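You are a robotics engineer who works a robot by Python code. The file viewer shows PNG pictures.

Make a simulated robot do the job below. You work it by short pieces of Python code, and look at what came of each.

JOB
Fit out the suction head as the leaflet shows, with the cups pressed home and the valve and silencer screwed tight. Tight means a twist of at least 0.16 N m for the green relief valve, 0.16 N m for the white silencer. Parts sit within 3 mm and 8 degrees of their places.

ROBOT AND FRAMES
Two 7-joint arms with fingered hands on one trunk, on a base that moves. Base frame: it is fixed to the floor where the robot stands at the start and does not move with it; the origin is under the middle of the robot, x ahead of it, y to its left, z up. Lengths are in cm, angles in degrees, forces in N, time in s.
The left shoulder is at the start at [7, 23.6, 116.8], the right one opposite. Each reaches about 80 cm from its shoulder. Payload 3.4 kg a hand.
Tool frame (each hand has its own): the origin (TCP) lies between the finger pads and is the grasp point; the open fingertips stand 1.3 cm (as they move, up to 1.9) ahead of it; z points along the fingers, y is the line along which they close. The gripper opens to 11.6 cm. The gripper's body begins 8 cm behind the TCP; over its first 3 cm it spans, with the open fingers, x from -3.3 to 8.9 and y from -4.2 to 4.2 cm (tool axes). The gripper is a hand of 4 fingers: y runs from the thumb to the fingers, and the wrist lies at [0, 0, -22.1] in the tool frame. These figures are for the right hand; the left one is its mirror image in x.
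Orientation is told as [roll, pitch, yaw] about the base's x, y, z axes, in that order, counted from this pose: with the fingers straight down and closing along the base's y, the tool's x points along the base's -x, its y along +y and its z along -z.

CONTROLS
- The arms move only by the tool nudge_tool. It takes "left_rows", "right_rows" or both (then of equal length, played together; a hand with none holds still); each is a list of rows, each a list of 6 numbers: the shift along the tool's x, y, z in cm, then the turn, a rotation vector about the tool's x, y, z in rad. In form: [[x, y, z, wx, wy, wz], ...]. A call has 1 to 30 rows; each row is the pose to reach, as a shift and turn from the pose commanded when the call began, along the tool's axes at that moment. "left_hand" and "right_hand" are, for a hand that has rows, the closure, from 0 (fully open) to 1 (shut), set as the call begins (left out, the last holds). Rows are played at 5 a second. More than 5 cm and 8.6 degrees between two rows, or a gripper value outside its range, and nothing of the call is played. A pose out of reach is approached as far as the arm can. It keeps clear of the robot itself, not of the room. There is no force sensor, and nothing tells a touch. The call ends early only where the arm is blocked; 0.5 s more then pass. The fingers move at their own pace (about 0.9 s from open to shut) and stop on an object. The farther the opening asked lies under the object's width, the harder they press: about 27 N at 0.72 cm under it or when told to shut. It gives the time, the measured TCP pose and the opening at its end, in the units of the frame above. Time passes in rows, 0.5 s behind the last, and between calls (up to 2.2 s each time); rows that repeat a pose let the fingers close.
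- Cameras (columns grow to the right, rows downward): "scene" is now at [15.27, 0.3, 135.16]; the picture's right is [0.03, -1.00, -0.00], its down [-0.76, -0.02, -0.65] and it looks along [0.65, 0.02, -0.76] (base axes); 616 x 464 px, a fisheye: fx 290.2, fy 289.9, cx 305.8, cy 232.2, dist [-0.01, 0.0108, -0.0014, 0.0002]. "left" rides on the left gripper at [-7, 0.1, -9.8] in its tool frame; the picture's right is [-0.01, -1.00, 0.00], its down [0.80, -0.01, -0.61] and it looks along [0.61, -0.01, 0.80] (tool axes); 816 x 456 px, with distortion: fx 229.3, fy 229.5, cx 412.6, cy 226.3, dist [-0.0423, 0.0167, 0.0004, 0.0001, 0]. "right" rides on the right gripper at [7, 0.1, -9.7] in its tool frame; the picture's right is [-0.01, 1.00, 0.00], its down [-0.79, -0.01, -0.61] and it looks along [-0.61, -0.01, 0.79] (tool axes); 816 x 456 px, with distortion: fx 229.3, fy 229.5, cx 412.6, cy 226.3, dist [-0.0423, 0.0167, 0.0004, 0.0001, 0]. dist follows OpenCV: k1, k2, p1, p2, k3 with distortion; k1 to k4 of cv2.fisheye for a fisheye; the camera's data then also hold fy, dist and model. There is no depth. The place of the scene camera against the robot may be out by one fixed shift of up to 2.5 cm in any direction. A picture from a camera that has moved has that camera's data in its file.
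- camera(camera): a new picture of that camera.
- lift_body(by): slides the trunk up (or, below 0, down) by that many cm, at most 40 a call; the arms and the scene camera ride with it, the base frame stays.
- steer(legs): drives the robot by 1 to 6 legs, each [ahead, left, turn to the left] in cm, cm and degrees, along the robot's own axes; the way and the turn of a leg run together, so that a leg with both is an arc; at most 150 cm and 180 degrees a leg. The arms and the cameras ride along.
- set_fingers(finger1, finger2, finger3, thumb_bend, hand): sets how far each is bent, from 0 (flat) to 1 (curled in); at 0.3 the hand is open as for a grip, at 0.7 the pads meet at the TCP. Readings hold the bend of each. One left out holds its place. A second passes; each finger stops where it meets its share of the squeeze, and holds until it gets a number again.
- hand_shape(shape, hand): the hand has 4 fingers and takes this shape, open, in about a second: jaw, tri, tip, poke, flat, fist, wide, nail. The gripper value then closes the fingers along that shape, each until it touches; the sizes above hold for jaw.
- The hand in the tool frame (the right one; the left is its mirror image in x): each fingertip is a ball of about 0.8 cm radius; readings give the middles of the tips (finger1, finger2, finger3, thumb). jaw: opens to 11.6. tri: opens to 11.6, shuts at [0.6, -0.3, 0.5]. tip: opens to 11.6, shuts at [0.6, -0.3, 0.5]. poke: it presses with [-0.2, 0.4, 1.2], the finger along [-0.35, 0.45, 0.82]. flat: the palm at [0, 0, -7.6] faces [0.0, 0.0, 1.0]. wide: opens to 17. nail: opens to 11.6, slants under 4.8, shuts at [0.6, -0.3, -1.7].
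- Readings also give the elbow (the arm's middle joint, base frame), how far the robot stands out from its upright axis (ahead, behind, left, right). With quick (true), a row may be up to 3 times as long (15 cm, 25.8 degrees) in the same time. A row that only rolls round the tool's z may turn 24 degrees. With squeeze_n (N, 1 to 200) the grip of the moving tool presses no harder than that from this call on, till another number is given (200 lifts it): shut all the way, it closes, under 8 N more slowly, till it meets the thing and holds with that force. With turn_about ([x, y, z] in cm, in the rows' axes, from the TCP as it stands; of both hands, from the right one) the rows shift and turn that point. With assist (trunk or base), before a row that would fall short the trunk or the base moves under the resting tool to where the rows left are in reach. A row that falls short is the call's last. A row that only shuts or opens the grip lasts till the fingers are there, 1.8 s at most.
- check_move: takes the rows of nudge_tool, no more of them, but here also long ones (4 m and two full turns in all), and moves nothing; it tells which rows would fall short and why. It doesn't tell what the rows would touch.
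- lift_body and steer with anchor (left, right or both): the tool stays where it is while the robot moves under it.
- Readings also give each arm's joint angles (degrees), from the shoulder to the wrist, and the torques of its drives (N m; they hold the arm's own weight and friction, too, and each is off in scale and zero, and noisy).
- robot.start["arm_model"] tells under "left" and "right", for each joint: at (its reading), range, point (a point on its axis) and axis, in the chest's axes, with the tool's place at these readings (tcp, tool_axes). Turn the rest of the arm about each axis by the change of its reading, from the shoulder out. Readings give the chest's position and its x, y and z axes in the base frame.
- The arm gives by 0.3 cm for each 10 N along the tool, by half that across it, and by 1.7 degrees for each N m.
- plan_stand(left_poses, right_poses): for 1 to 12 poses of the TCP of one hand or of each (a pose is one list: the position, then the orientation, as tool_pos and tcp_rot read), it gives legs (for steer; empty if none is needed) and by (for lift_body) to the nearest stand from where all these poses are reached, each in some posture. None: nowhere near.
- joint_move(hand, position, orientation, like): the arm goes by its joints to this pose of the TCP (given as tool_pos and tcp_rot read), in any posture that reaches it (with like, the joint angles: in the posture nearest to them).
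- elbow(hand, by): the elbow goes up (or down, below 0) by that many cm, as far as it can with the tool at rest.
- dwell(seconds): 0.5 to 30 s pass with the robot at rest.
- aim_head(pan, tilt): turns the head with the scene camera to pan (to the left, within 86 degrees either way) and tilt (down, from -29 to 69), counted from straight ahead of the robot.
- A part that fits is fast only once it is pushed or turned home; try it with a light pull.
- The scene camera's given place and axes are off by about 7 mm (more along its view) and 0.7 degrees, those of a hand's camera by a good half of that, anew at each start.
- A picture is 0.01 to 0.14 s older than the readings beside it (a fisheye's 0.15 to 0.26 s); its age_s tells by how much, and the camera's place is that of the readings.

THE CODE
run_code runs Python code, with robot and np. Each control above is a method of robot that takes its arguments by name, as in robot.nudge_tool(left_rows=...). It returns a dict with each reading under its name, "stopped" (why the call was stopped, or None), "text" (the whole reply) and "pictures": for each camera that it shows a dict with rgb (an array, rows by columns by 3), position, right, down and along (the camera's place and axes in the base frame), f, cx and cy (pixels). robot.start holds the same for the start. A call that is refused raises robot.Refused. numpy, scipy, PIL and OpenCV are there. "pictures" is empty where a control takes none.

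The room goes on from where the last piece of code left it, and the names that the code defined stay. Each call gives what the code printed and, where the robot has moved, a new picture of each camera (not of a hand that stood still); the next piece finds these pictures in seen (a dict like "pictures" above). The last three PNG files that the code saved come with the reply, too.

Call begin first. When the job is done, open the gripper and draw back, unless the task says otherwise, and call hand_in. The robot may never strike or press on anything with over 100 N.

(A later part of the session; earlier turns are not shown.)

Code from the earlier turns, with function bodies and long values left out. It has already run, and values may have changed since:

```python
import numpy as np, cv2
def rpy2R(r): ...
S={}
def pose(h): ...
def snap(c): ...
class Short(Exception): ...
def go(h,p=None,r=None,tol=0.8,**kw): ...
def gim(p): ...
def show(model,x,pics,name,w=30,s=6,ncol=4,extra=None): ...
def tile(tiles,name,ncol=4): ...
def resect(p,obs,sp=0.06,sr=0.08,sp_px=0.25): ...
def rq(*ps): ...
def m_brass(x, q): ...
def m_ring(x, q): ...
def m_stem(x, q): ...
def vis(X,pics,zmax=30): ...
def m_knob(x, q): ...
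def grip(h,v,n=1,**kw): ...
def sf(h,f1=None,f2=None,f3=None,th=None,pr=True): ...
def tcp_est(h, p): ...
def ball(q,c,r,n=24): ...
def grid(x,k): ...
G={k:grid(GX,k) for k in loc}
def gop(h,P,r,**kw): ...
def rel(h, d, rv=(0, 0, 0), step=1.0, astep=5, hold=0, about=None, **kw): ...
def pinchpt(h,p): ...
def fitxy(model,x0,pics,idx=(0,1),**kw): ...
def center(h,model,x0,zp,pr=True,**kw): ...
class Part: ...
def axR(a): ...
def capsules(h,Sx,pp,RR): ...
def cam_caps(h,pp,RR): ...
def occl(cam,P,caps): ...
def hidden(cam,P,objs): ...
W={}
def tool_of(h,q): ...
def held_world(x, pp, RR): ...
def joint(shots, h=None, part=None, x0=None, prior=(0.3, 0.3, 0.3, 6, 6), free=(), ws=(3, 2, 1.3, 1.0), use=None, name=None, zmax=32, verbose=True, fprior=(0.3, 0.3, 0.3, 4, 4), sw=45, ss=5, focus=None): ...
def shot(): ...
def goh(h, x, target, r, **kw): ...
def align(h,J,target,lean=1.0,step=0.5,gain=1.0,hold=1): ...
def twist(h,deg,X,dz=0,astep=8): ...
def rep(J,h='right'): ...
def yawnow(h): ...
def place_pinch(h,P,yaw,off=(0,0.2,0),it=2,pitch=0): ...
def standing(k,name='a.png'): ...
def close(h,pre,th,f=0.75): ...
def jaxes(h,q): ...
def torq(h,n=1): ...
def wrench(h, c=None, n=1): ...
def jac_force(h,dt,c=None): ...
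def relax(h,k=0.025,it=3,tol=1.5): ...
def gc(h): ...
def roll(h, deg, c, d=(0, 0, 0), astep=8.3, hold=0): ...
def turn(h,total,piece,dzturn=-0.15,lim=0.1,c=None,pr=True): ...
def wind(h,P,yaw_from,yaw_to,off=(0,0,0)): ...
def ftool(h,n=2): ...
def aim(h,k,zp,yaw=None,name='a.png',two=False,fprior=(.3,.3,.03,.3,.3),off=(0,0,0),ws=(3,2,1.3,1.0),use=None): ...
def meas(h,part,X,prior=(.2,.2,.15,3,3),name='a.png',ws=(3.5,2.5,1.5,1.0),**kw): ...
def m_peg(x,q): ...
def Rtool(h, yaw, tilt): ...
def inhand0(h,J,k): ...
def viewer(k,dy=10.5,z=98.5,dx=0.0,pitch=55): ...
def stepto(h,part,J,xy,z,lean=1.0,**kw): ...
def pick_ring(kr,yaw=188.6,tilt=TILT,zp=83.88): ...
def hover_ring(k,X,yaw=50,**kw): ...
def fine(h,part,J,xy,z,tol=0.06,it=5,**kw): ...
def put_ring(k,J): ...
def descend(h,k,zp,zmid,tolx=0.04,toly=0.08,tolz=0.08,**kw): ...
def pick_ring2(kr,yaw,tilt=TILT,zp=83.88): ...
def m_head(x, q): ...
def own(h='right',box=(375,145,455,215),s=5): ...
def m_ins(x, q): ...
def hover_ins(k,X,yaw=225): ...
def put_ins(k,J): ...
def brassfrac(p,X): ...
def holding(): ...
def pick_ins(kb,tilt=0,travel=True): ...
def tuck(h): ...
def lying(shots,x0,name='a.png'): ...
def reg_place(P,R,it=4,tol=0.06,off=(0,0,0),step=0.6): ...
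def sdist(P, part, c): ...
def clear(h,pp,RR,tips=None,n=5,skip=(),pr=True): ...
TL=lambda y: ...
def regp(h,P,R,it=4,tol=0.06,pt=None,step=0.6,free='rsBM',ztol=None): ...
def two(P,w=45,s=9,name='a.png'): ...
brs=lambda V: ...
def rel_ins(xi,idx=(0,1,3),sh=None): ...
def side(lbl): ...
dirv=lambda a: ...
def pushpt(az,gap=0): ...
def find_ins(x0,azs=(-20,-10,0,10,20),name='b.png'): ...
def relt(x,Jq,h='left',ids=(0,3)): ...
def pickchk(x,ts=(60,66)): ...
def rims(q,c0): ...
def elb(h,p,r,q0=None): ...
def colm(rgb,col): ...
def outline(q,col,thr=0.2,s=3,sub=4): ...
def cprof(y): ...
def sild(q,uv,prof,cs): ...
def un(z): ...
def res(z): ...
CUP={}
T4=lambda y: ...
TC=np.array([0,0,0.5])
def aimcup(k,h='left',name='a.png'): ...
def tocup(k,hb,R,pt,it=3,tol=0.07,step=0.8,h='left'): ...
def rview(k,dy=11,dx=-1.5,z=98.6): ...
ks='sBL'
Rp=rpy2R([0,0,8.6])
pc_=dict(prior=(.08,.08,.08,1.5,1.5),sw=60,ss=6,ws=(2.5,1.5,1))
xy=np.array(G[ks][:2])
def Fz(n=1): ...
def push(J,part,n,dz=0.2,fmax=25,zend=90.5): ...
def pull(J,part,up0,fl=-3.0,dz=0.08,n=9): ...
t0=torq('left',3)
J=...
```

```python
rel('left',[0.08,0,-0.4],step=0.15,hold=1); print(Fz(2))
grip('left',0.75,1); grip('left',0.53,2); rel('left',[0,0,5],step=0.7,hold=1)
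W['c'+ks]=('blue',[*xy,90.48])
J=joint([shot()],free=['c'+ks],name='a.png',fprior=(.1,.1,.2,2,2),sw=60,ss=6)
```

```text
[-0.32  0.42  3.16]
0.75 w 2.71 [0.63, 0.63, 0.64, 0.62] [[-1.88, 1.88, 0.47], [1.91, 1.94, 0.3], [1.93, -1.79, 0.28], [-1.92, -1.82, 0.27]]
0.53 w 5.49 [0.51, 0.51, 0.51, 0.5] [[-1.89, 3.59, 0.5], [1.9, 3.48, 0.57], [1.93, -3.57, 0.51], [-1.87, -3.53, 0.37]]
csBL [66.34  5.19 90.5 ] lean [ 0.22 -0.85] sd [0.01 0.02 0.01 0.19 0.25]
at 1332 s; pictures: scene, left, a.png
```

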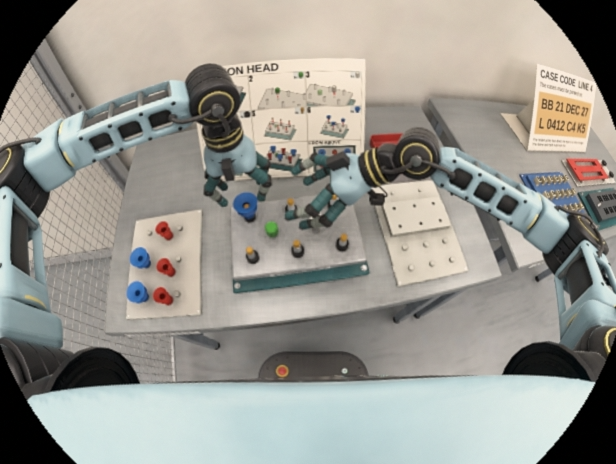

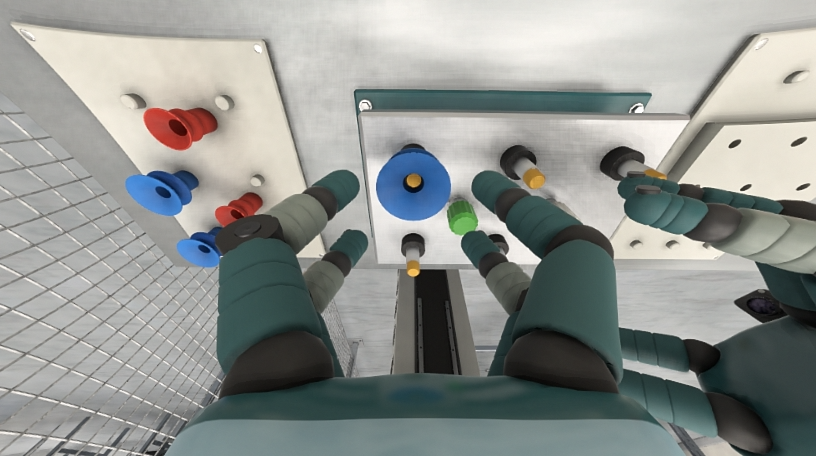

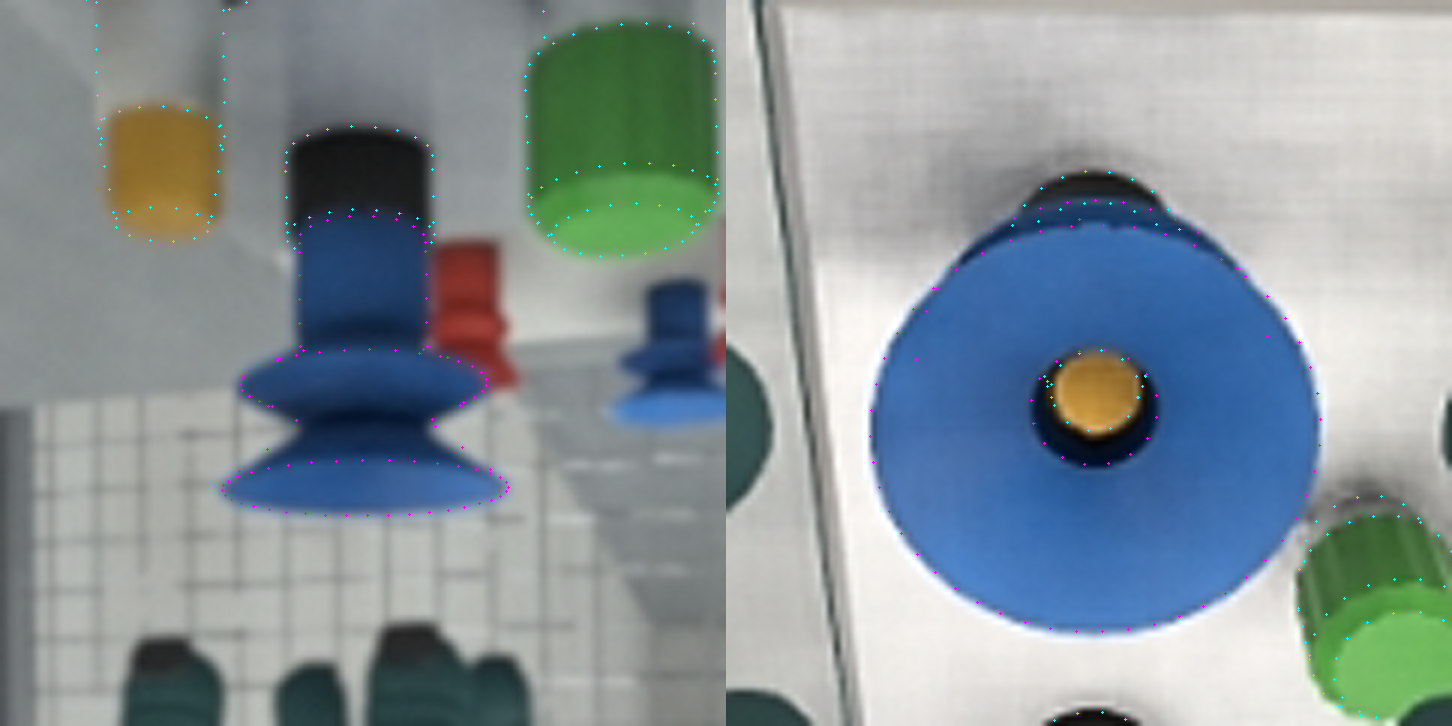

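```python
def pick_blue(k,yaw=98.6):
    R=rpy2R([0,0,yaw]); c=CUP[k]; p=pose('left')[0]
    if p[2]<100: rel('left',[0,0,100.5-p[2]],step=2)
    go('left',[61,17,100],[0,0,50],show=False); go('left',c+[0,0,11],R); print(S['left_elbow'])
    tocup(k,6.5,R,TC,it=1); o=clear('left',c+[0,0,3.15]-R@TC,R,skip=(k,))
    if o[0][0]<0.3: raise Short('no room')
    tocup(k,3.15,R,TC,it=3)
    grip('left',0.72,2); grip('left',0.80,2); grip('left',0.9,3)
    W.pop(k); rel('left',[0,0,1.5],step=0.3,hold=1)
    J=joint([{'left':snap('left')}],'left','blue',np.array([0,0,3.45,0,0]),use=lambda n:False,name='b.png',prior=(.2,.2,.2,4,4),sw=70,ss=5)
    if not (2.0<S['left_width']<2.6) or abs(J['x'][2]-3.45)>0.25: raise Short('odd grip')
    return J['x']
def hover_cup(ks,part,X,Rp,**kw):
    rel('left',[0,0,100.5-pose('left')[0][2]],step=2); rview(ks,**kw); clear('right',*pose('right'),n=2)
    go('left',[63,16,101],[0,0,50],show=False)
    goh('left',X,[*G[ks][:2],97],Rp,show=False); goh('left',X,[*G[ks][:2],94.6],Rp,hold=1,step=1)
    return meas('left',part,X,prior=(.1,.1,.1,2,2),sw=60,ss=6)
rel('left',[0,0,1.5]); ks='sFM'; rview(ks,dx=2)
XC=pick_blue('blue2'); J=hover_cup(ks,'blue',XC,Rp,dx=2)
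```

```text
left t 1338.3 pos [57.52, 32.16, 93.99] rot [0.1, -0.1, 98.5] w 5.47 q [84.4, 94.1, -98.8, 119.2, -96.9, 77.3, 34.3]
[29.47, 42.39, 123.32]
cup [57.39 32.23 82.86] err [-0.01  0.08 -4.05] [-0.06 -0.17  0.  ]
cup [57.31 32.28 82.85] err [-0.05  0.17  0.13] [-0.15 -0.23  0.  ]
[(0.98, 'f1.mid', 'blue3'), (0.98, 'f2.mid', 'blue3'), (1.28, 'f1.tip', 'blue3'), (1.28, 'f2.tip', 'blue3'), (1.73, 'f3.mid', 'red1')]
cup [57.31 32.27 82.85] err [-0.05  0.16 -3.22] [-0.15 -0.23  0.  ]
cup [57.35 32.3  82.86] err [ 0.13  0.04 -0.01] [-0.14 -0.12  0.  ]
cup [57.36 32.19 82.86] err [ 0.06  0.01 -0.02] [-0.13 -0.19  0.  ]
0.72 w 3.01 [0.59, 0.59, 0.59, 0.6] [[-1.89, 2.42, 0.53], [1.91, 2.38, 0.49], [1.85, -2.47, 0.49], [-1.94, -2.42, 0.47]]
0.8 w 2.43 [0.64, 0.65, 0.64, 0.62] [[-1.9, 1.76, 0.29], [1.93, 1.63, 0.29], [1.83, -1.65, 0.33], [-1.93, -1.76, 0.28]]
0.9 w 2.43 [0.65, 0.65, 0.64, 0.62] [[-1.93, 1.61, 0.3], [1.91, 1.59, 0.31], [1.83, -1.65, 0.33], [-1.93, -1.76, 0.28]]
held [-0.08 -0.1   3.39  0.48 -0.11] sd [0.02 0.02 0.02 0.18 0.38] n [71] world [57.46 32.34 84.64] lean [ 0.28 -0.53]
[(4.57, 'f1.tip', 'isFR'), (5.18, 'f1.tip', 'sFR')]
left t 1356.2 pos [58.0, -5.24, 97.86] rot [-0.2, 0.1, 8.9] w 2.42 q [83.7, 28.0, -91.8, 116.1, -97.1, 87.9, 7.1]
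held [ 0.06 -0.09  3.47 -0.66 -0.35] sd [0.01 0.02 0.01 0.16 0.32] n [34, 64] world [57.95 -5.3  94.39] lean [1.19 0.01]
at 1356 s; pictures: scene, right, left, b.png, a.png
```

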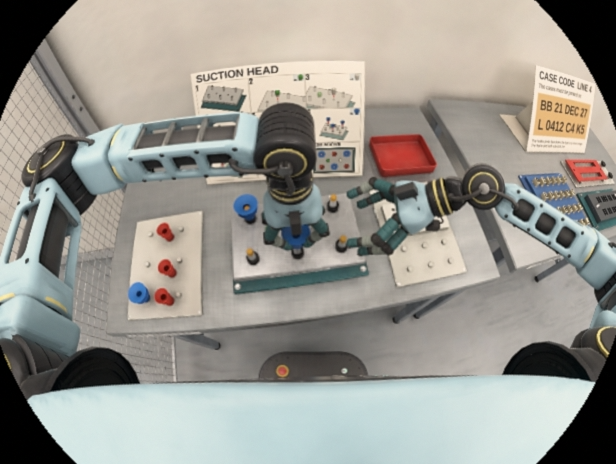

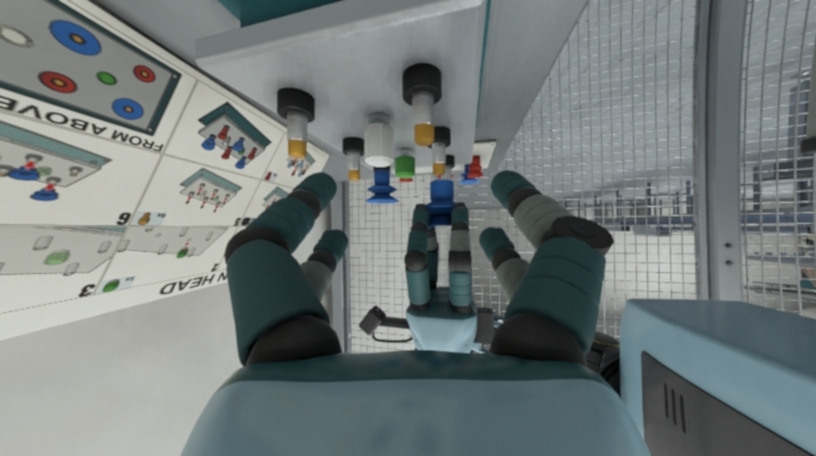

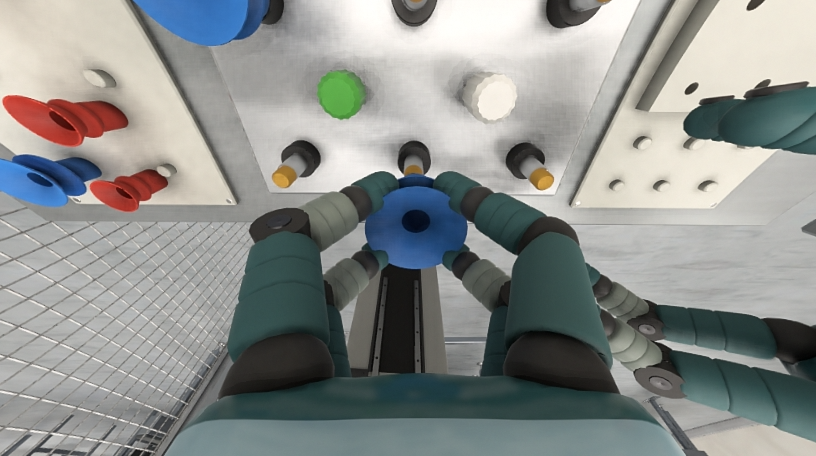

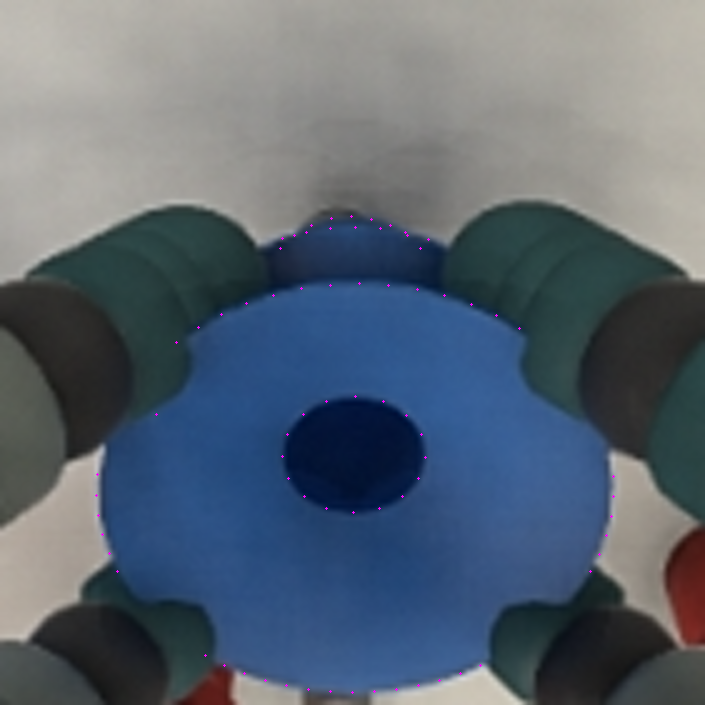

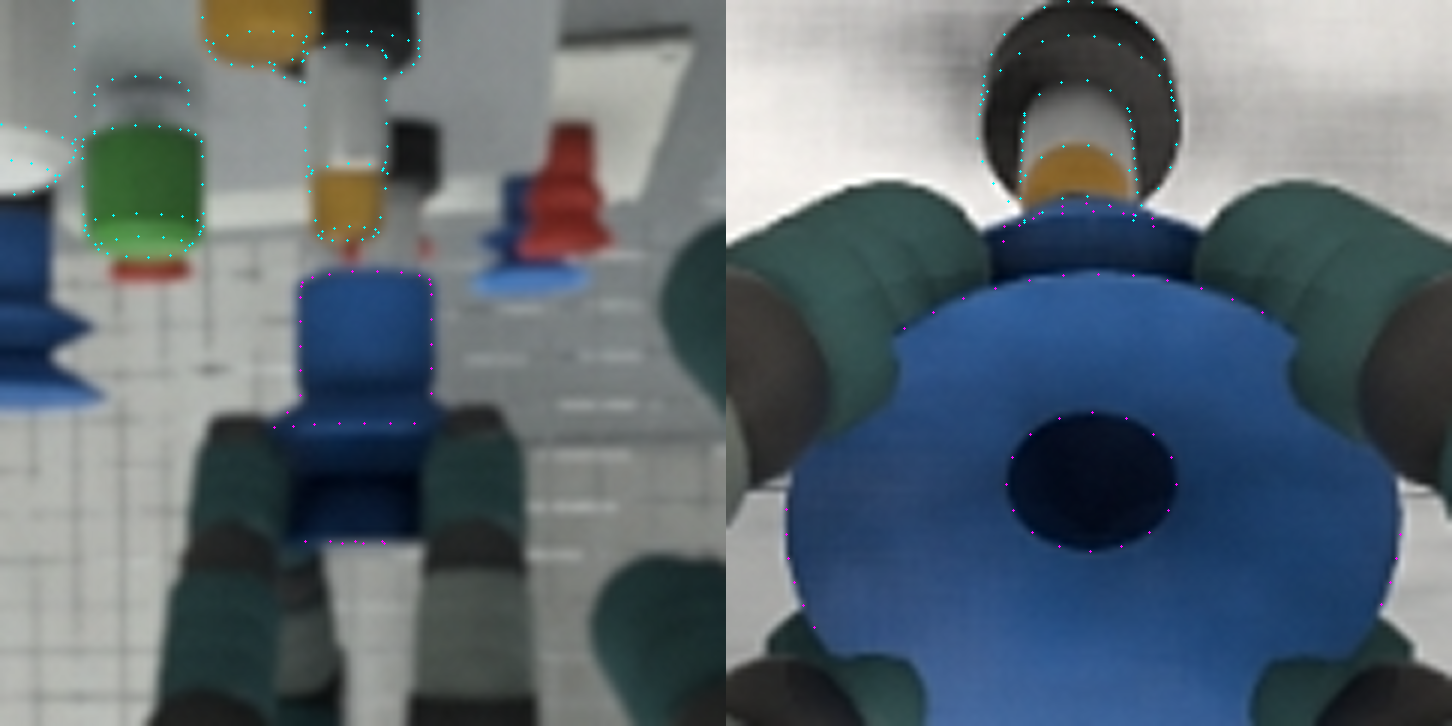

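```python
def seat(ks,part,J,fmax=22):
    global xy,t0
    xy=np.array(G[ks][:2]); J=fine('left',part,J,xy,93.8,tol=0.06,it=6,**pc_); t0=torq('left',3)
    for z in (93.0,92.2,91.4,90.8):
        J=stepto('left',part,J,xy,z,lean=0,**pc_); f=Fz(); print('   F',f)
        if J['c'][2]>z+0.3 or f[2]>8: raise Short('caught')
    if np.hypot(*f[:2])>1.5: rel('left',np.r_[np.clip(f[:2]*0.03,-.1,.1),0])
    return push(J,part,10,dz=0.2,fmax=fmax,zend=0)
def test(J,part):
    z0=J['c'][2]; f=Fz(2)
    while f[2]>4: rel('left',np.r_[np.clip(f[:2]*0.02,-.06,.06),min(0.6,(f[2]-2)*0.033)],step=0.2,hold=1); f=Fz(2); print('unload',f)
    for i in range(10):
        up_=0.08 if f[2]>-2.7 else 0
        rel('left',np.r_[np.clip(f[:2]*0.03,-.06,.06),up_],hold=1); f=Fz(3); J=meas('left',part,J['x'],verbose=False,**pc_)
        print('cup z',round(J['c'][2],2),'err',J['c'][:2]-xy,'tcp',round(J['tool'][0][2],2),'F',f,'w',S['left_width'])
        if J['c'][2]>z0+0.17: return J,False
        if f[2]<-2.7 and np.hypot(*f[:2])<1.3: return J,True
    return J,None
J=seat(ks,'blue',J); J,ok=test(J,'blue'); print(ok)
```

```text
z 93.85 err [0.02 0.01] lean [ 0.   -0.02] x [ 0.06 -0.1   3.46 -0.73 -0.24] F [-0.53 -0.5  -0.03] tq [11.11, -0.81, 6.18, 0.65]
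z 93.0 err [-0.02  0.07] lean [ 0.39 -0.31] x [ 0.11 -0.08  3.48 -1.09 -0.63] F [-0.63 -0.06 -0.03] tq [10.47, 0.33, 6.03, 0.79]
   F [-0.28  0.16  0.85]
z 92.39 err [ 0.05 -0.03] lean [ 0.58 -0.38] x [ 0.13 -0.07  3.48 -1.32 -0.67] F [-1.1   0.41  0.05] tq [10.16, -0.44, 5.54, 0.52]
   F [-0.75  0.7   2.8 ]
z 91.31 err [-0.01  0.03] lean [ 0.31 -0.73] x [ 0.08 -0.05  3.45 -0.97 -0.93] F [-1.56  0.35 -0.  ] tq [10.44, 0.4, 6.16, 0.95]
   F [-1.03  0.57  1.18]
z 90.76 err [0.   0.02] lean [ 0.19 -0.61] x [ 0.08 -0.06  3.46 -0.9  -0.84] F [-2.21  0.37  0.04] tq [10.42, 0.47, 6.14, -0.16]
   F [-1.94  0.58  2.26]
cup z 90.52 err [-0.04  0.04] tcp 93.96 x [ 0.08 -0.05  3.44 -1.1  -0.91] F [-0.58  1.54  0.58] w 2.42 tipz [0.3, 0.33, 0.3, 0.24]
cup z 90.52 err [-0.04  0.04] tcp 93.96 x [ 0.08 -0.04  3.43 -1.16 -0.93] F [-0.25  2.15  3.39] w 2.42 tipz [0.3, 0.33, 0.3, 0.24]
cup z 90.53 err [-0.03  0.05] tcp 93.94 x [ 0.07 -0.03  3.41 -1.06 -0.99] F [-0.11  2.59  8.79] w 2.44 tipz [0.3, 0.33, 0.15, 0.24]
cup z 90.53 err [-0.04  0.05] tcp 93.92 x [ 0.08 -0.04  3.39 -1.16 -1.08] F [-0.38  1.22 12.18] w 2.45 tipz [0.3, 0.33, 0.15, 0.24]
cup z 90.53 err [-0.05  0.05] tcp 93.91 x [ 0.09 -0.04  3.38 -1.23 -1.08] F [-0.18  1.53 17.79] w 2.48 tipz [0.19, 0.33, 0.15, 0.24]
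cup z 90.52 err [-0.05  0.04] tcp 93.88 x [ 0.1  -0.03  3.36 -1.4  -1.04] F [-0.16  1.73 22.08] w 2.5 tipz [0.23, 0.23, 0.15, 0.27]
unload [-0.45  0.95  9.08]
unload [0.29 1.16 1.38]
cup z 90.55 err [-0.03  0.05] tcp 94.01 F [ 0.06  0.43 -0.6 ] w 2.38
cup z 90.54 err [-0.04  0.05] tcp 94.01 F [ 0.06  0.31 -0.21] w 2.38
cup z 90.54 err [-0.03  0.05] tcp 94.01 F [-0.39 -0.36 -1.55] w 2.37
cup z 90.54 err [-0.05  0.06] tcp 94.0 F [-0.4  -2.46 -5.57] w 2.41
cup z 90.54 err [-0.03  0.07] tcp 94.0 F [-0.73 -1.07 -5.53] w 2.41
True
at 1379 s; pictures: scene, left, a.png
```

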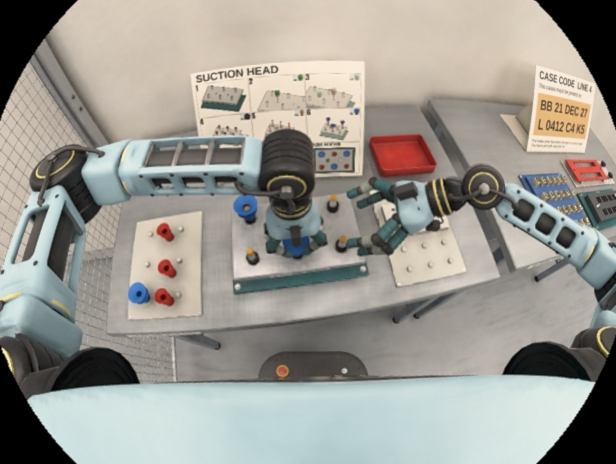

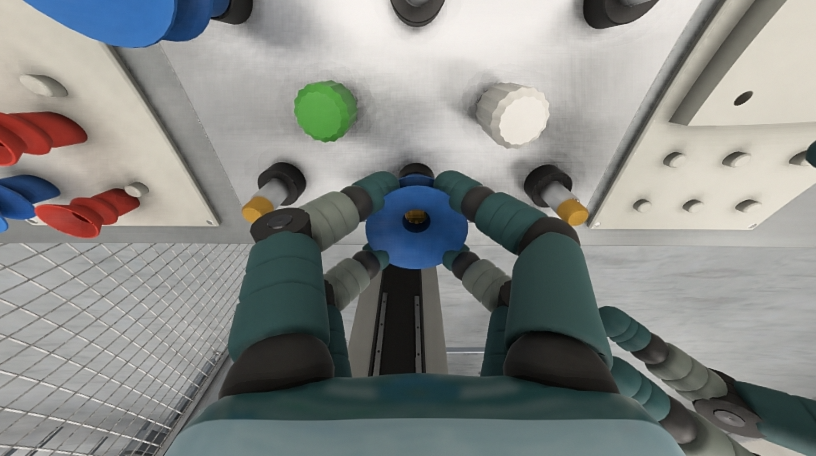

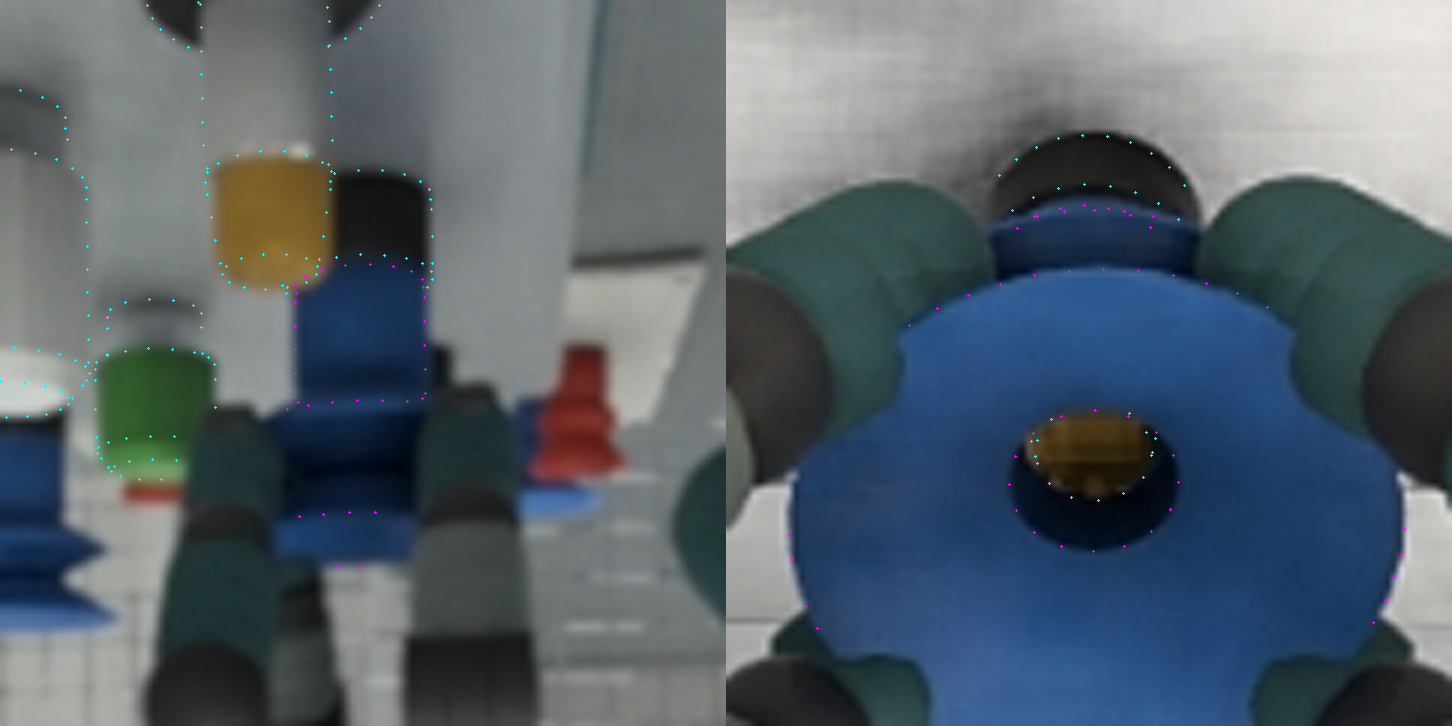

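```python
def release(ks,part,opens=(0.75,0.53)):
    f=Fz(2); rel('left',[0,0,(f[2]-3)*0.045],step=0.15,hold=1); print('before opening',Fz(2))
    grip('left',opens[0],1); grip('left',opens[1],2); rel('left',[0,0,5],step=0.7,hold=1)
    W['c'+ks]=(part,[*G[ks][:2],90.48])
    return joint([shot()],free=['c'+ks],name='c.png',fprior=(.1,.1,.2,2,2),sw=60,ss=5)
release(ks,'blue'); rel('left',[0,0,1.5])
ks='sBR'; XC=pick_blue('blue3'); J=hover_cup(ks,'blue',XC,Rp,dx=0)
```

```text
before opening [2.35 0.32 3.19]
0.75 w 2.77 [0.63, 0.64, 0.63, 0.61] [[-1.93, 1.86, 0.32], [1.92, 1.73, 0.34], [1.91, -1.88, 0.33], [-1.91, -1.94, 0.38]]
0.53 w 5.48 [0.51, 0.51, 0.51, 0.51] [[-1.87, 3.62, 0.48], [1.97, 3.59, 0.52], [1.92, -3.53, 0.49], [-1.81, -3.49, 0.49]]
csFM [58.18 -5.11 90.53] lean [ 0.84 -1.06] sd [0.01 0.02 0.01 0.2  0.25]
left t 1390.3 pos [48.86, 30.88, 93.98] rot [0.2, -0.1, 98.6] w 5.45 q [76.8, 110.5, -97.4, 135.9, -101.3, 73.2, 35.2]
[21.69, 41.28, 125.6]
cup [48.92 30.88 82.84] err [ 0.09 -0.1  -4.01] [-0.06 -0.2   0.  ]
cup [48.96 30.88 82.85] err [0.04 0.09 0.17] [ 0.04 -0.25  0.  ]
[(2.17, 'f3.tip', 'tray'), (2.21, 'f2.tip', 'tray'), (2.24, 'th.tip', 'tray'), (2.25, 'f1.tip', 'tray'), (2.29, 'f3.mid', 'red2')]
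cup [48.96 30.88 82.85] err [ 0.04  0.09 -3.18] [ 0.04 -0.25  0.  ]
cup [48.9  30.88 82.87] err [ 0.03  0.05 -0.07] [ 0.02 -0.3   0.  ]
cup [48.88 30.95 82.88] err [ 0.05  0.01 -0.01] [-0.05 -0.25  0.  ]
0.72 w 3.09 [0.59, 0.59, 0.59, 0.59] [[-1.89, 2.39, 0.49], [1.85, 2.4, 0.54], [1.85, -2.37, 0.49], [-1.81, -2.39, 0.49]]
0.8 w 2.66 [0.65, 0.65, 0.64, 0.61] [[-1.87, 1.68, 0.26], [1.87, 1.61, 0.33], [1.91, -1.69, 0.31], [-1.95, -1.77, 0.34]]
0.9 w 2.61 [0.65, 0.65, 0.64, 0.61] [[-1.87, 1.68, 0.26], [1.87, 1.61, 0.33], [1.91, -1.69, 0.31], [-1.95, -1.67, 0.29]]
held [-0.09 -0.14  3.37  0.54  0.17] sd [0.02 0.02 0.02 0.17 0.37] n [69] world [49.04 30.98 84.74] lean [ 0.02 -0.55]
Traceback (most recent call last):
  File "code175", line 7, in <module>
    ks='sBR'; XC=pick_blue('blue3'); J=hover_cup(ks,'blue',XC,Rp,dx=0)
                 ~~~~~~~~~^^^^^^^^^
  File "code173", line 11, in pick_blue
    if not (2.0<S['left_width']<2.6) or abs(J['x'][2]-3.45)>0.25: raise Short('odd grip')
                                                                  ^^^^^^^^^^^^^^^^^^^^^^^
Short: odd grip
at 1399 s; pictures: scene, left, c.png, a.png, b.png
```

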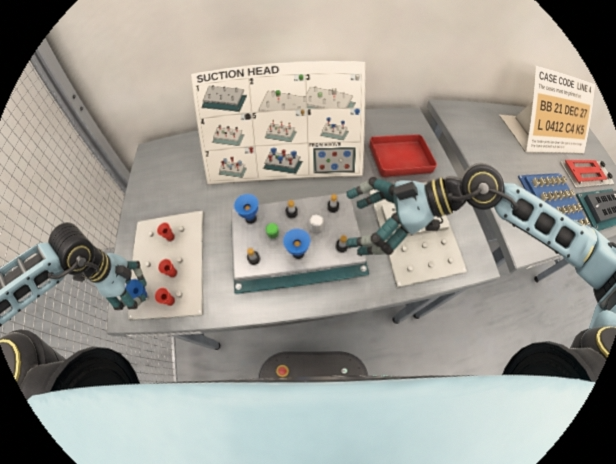

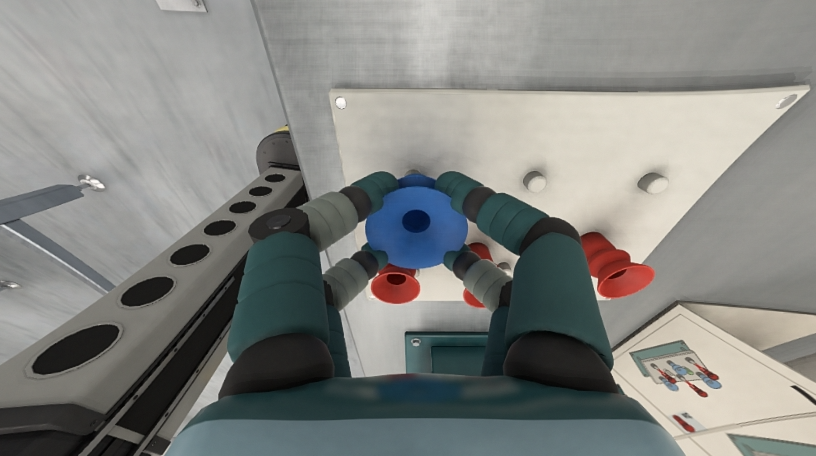

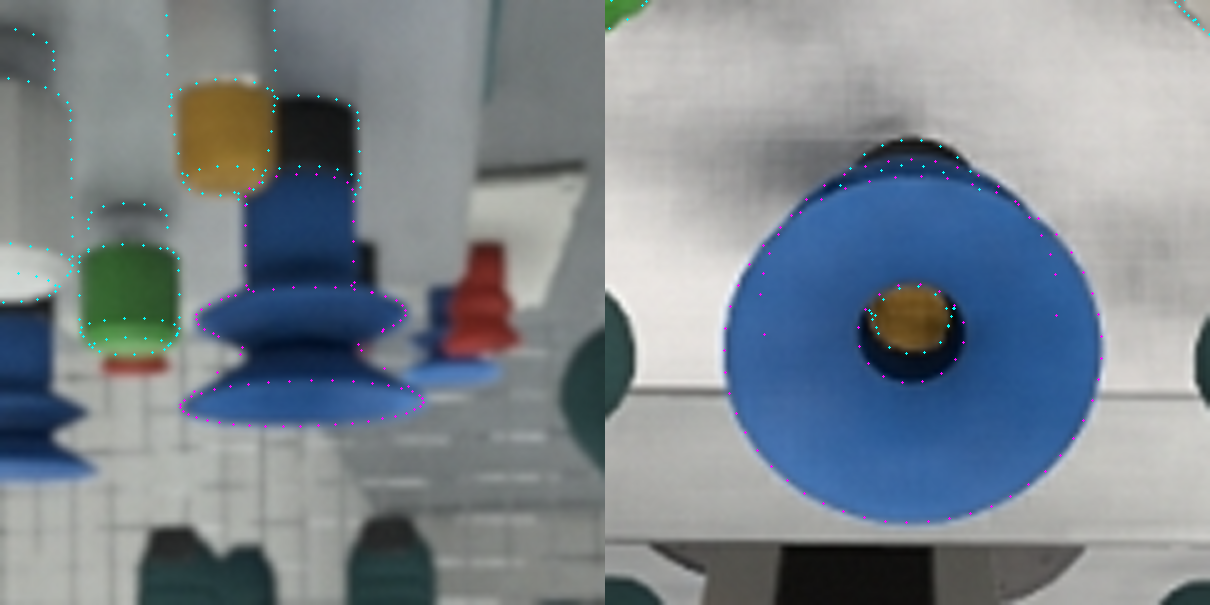

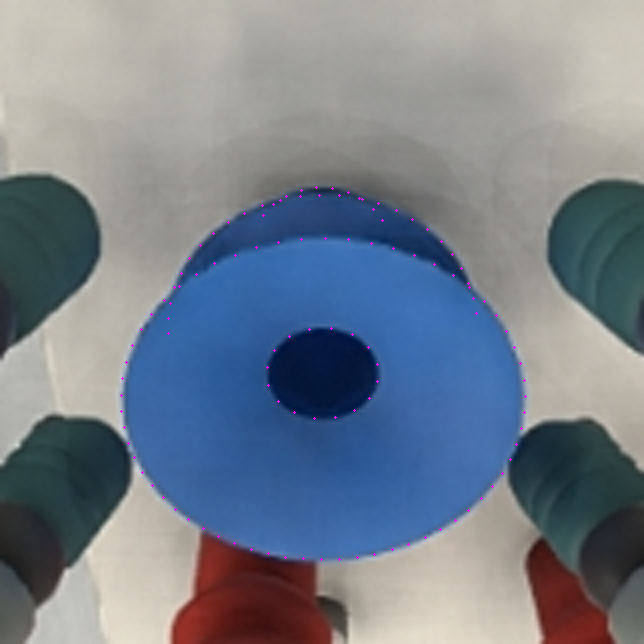

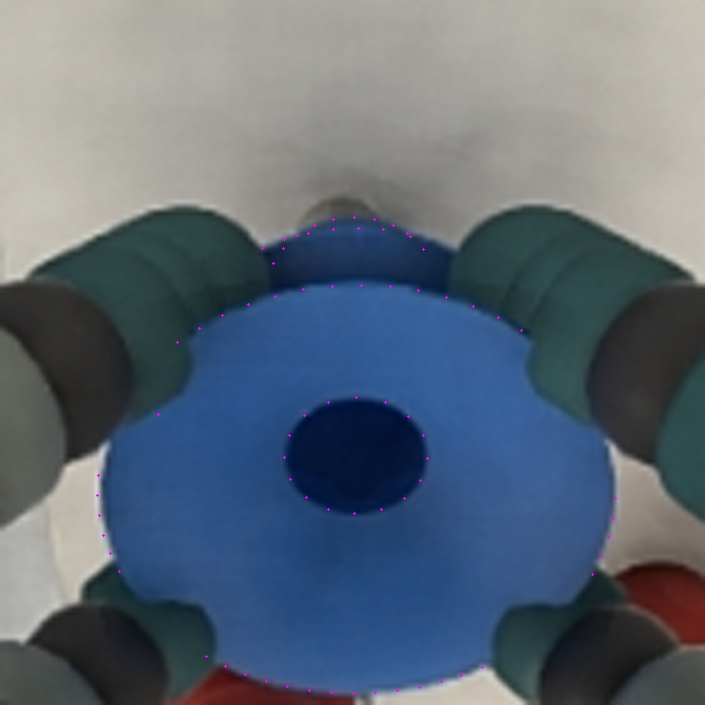

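```python
XC=np.array([-0.09,-0.14,3.37,0.5,0.2]); rel('left',[0,0,5],step=1); rel('left',[5,-1,3],step=2)
J=hover_cup(ks,'blue',XC,Rp,dx=0)
```

```text
[(9.21, 'f1.tip', 'plate'), (9.46, 'f2.tip', 'isFR')]
left t 1411.0 pos [69.22, -12.36, 97.76] rot [0.0, 0.1, 8.8] w 2.52 q [84.9, 7.4, -91.0, 78.0, -94.7, 87.2, -10.5]
held [-0.02 -0.14  3.42  0.06 -0.01] sd [0.01 0.02 0.01 0.16 0.32] n [31, 68] world [ 69.12 -12.41  94.39] lean [ 0.22 -0.04]
at 1411 s; pictures: scene, right, left, a.png
```

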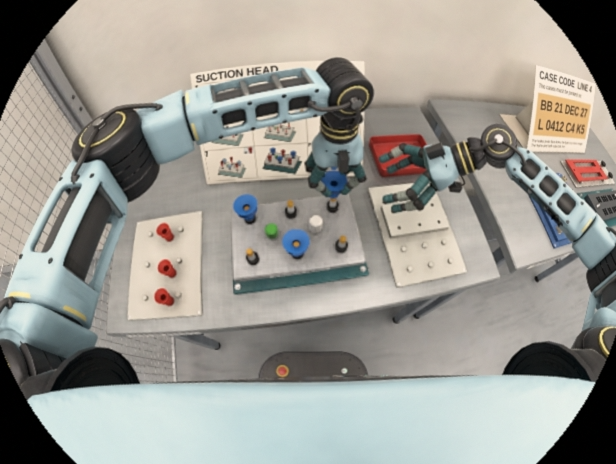

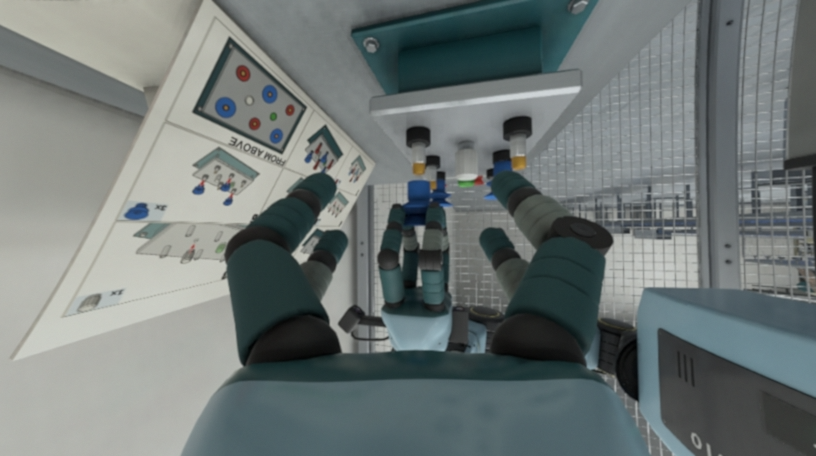

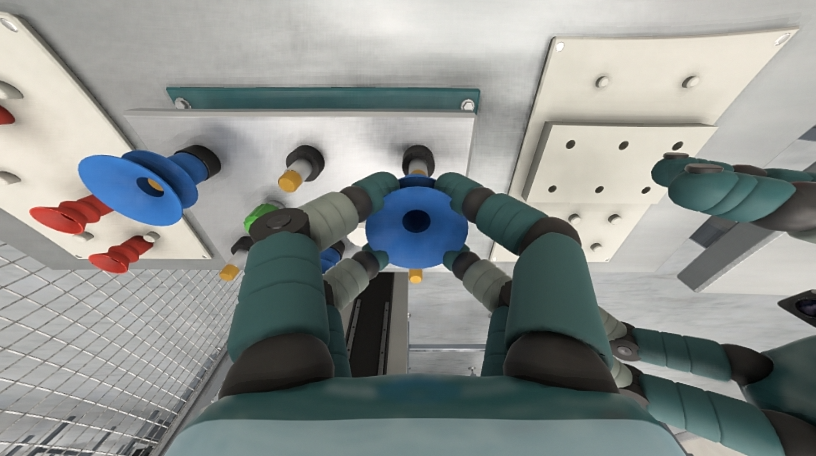

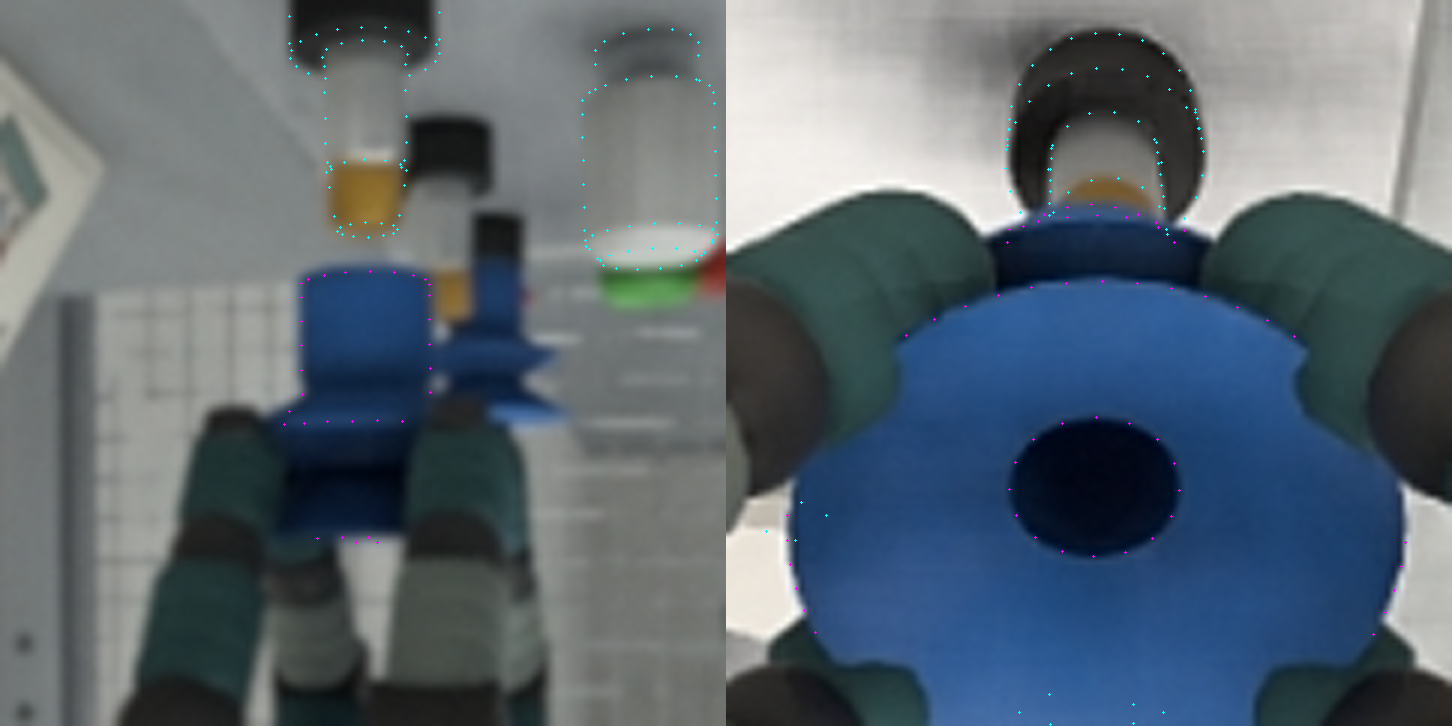

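```python
J=seat(ks,'blue',J); J,ok=test(J,'blue'); print(ok)
if ok: release(ks,'blue')
```

```text
z 93.87 err [0.04 0.1 ] lean [-0.07  0.33] x [ 0.01 -0.17  3.43 -0.18  0.39] F [-0.08  0.02  0.07] tq [12.85, -1.33, 6.17, -0.06]
z 93.81 err [-0.03 -0.05] lean [-0.1   0.73] x [ 0.   -0.19  3.42 -0.19  0.78] F [ 0.68 -0.47  0.02] tq [13.52, -0.83, 6.4, -0.15]
z 93.11 err [-0.05  0.  ] lean [ 0.6  -0.12] x [ 0.05 -0.14  3.44 -0.67 -0.17] F [-0.31  0.08 -0.01] tq [12.7, -0.46, 5.94, 0.37]
   F [-0.42  0.29  2.15]
z 92.22 err [-0.05 -0.06] lean [ 1.07 -0.74] x [ 0.09 -0.09  3.43 -1.19 -0.66] F [-0.06  1.24 -0.02] tq [11.9, -0.67, 5.38, 0.14]
   F [-0.35  1.26  4.51]
z 91.43 err [-0.01  0.  ] lean [ 1.35 -0.85] x [ 0.1  -0.07  3.43 -1.28 -0.91] F [-2.05  1.33  0.03] tq [12.58, -1.32, 6.28, 0.02]
   F [-1.98  1.63  2.99]
z 90.76 err [-0.04  0.  ] lean [ 1.09 -0.64] x [ 0.11 -0.09  3.47 -1.15 -0.68] F [-1.09  0.69 -0.01] tq [12.66, -0.44, 6.21, 0.69]
   F [-1.04  0.92  2.27]
cup z 90.58 err [-0.02 -0.01] tcp 94.03 x [ 0.13 -0.08  3.45 -1.65 -0.72] F [-2.78  0.46  2.64] w 2.46 tipz [0.28, 0.24, 0.21, 0.27]
cup z 90.5 err [-0.07  0.01] tcp 93.95 x [ 0.16 -0.08  3.45 -1.81 -0.6 ] F [-4.3   1.09  4.39] w 2.5 tipz [0.34, 0.24, 0.21, 0.27]
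cup z 90.49 err [-0.09  0.01] tcp 93.94 x [ 0.16 -0.1   3.45 -1.76 -0.46] F [-3.48 -0.67  6.37] w 2.46 tipz [0.31, 0.24, 0.21, 0.27]
cup z 90.53 err [-0.08 -0.01] tcp 93.97 x [ 0.17 -0.13  3.44 -1.65 -0.12] F [-3.39 -0.78 11.9 ] w 2.53 tipz [0.1, 0.24, 0.21, 0.34]
cup z 90.52 err [-0.09 -0.02] tcp 93.96 x [ 0.17 -0.13  3.43 -1.66  0.02] F [-2.76 -0.34 16.53] w 2.55 tipz [0.1, 0.24, 0.21, 0.34]
cup z 90.52 err [-0.1  -0.03] tcp 93.94 x [ 0.16 -0.13  3.41 -1.6  -0.04] F [-3.24  0.04 18.97] w 2.57 tipz [0.1, 0.24, 0.21, 0.27]
cup z 90.48 err [-0.1  -0.01] tcp 93.87 x [ 0.15 -0.12  3.38 -1.5  -0.25] F [-2.83  0.46 26.51] w 2.59 tipz [0.1, 0.24, 0.21, 0.35]
unload [-3.26  1.36 14.03]
unload [-1.4  -1.25  4.78]
unload [-0.75 -2.43  2.  ]
cup z 90.51 err [-0.09 -0.01] tcp 93.94 F [ 1.69 -1.15  2.96] w 2.56
cup z 90.49 err [-0.06  0.01] tcp 93.94 F [-0.2  -0.28  0.29] w 2.56
cup z 90.5 err [-0.07  0.01] tcp 93.96 F [ 1.51 -0.04 -2.37] w 2.55
cup z 90.5 err [-0.06  0.02] tcp 93.98 F [-0.65  0.13 -5.95] w 2.51
True
before opening [-2.12  2.99  3.51]
0.75 w 2.86 [0.64, 0.64, 0.63, 0.61] [[-1.86, 1.82, 0.35], [1.93, 1.84, 0.24], [1.9, -1.9, 0.29], [-1.86, -1.92, 0.34]]
0.53 w 5.46 [0.51, 0.51, 0.51, 0.51] [[-1.91, 3.45, 0.52], [1.92, 3.57, 0.48], [1.88, -3.61, 0.39], [-1.84, -3.45, 0.5]]
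csBR [ 69.01 -12.59  90.47] lean [ 0.66 -0.96] sd [0.01 0.02 0.01 0.19 0.25]
at 1444 s; pictures: scene, left, a.png, c.png
```

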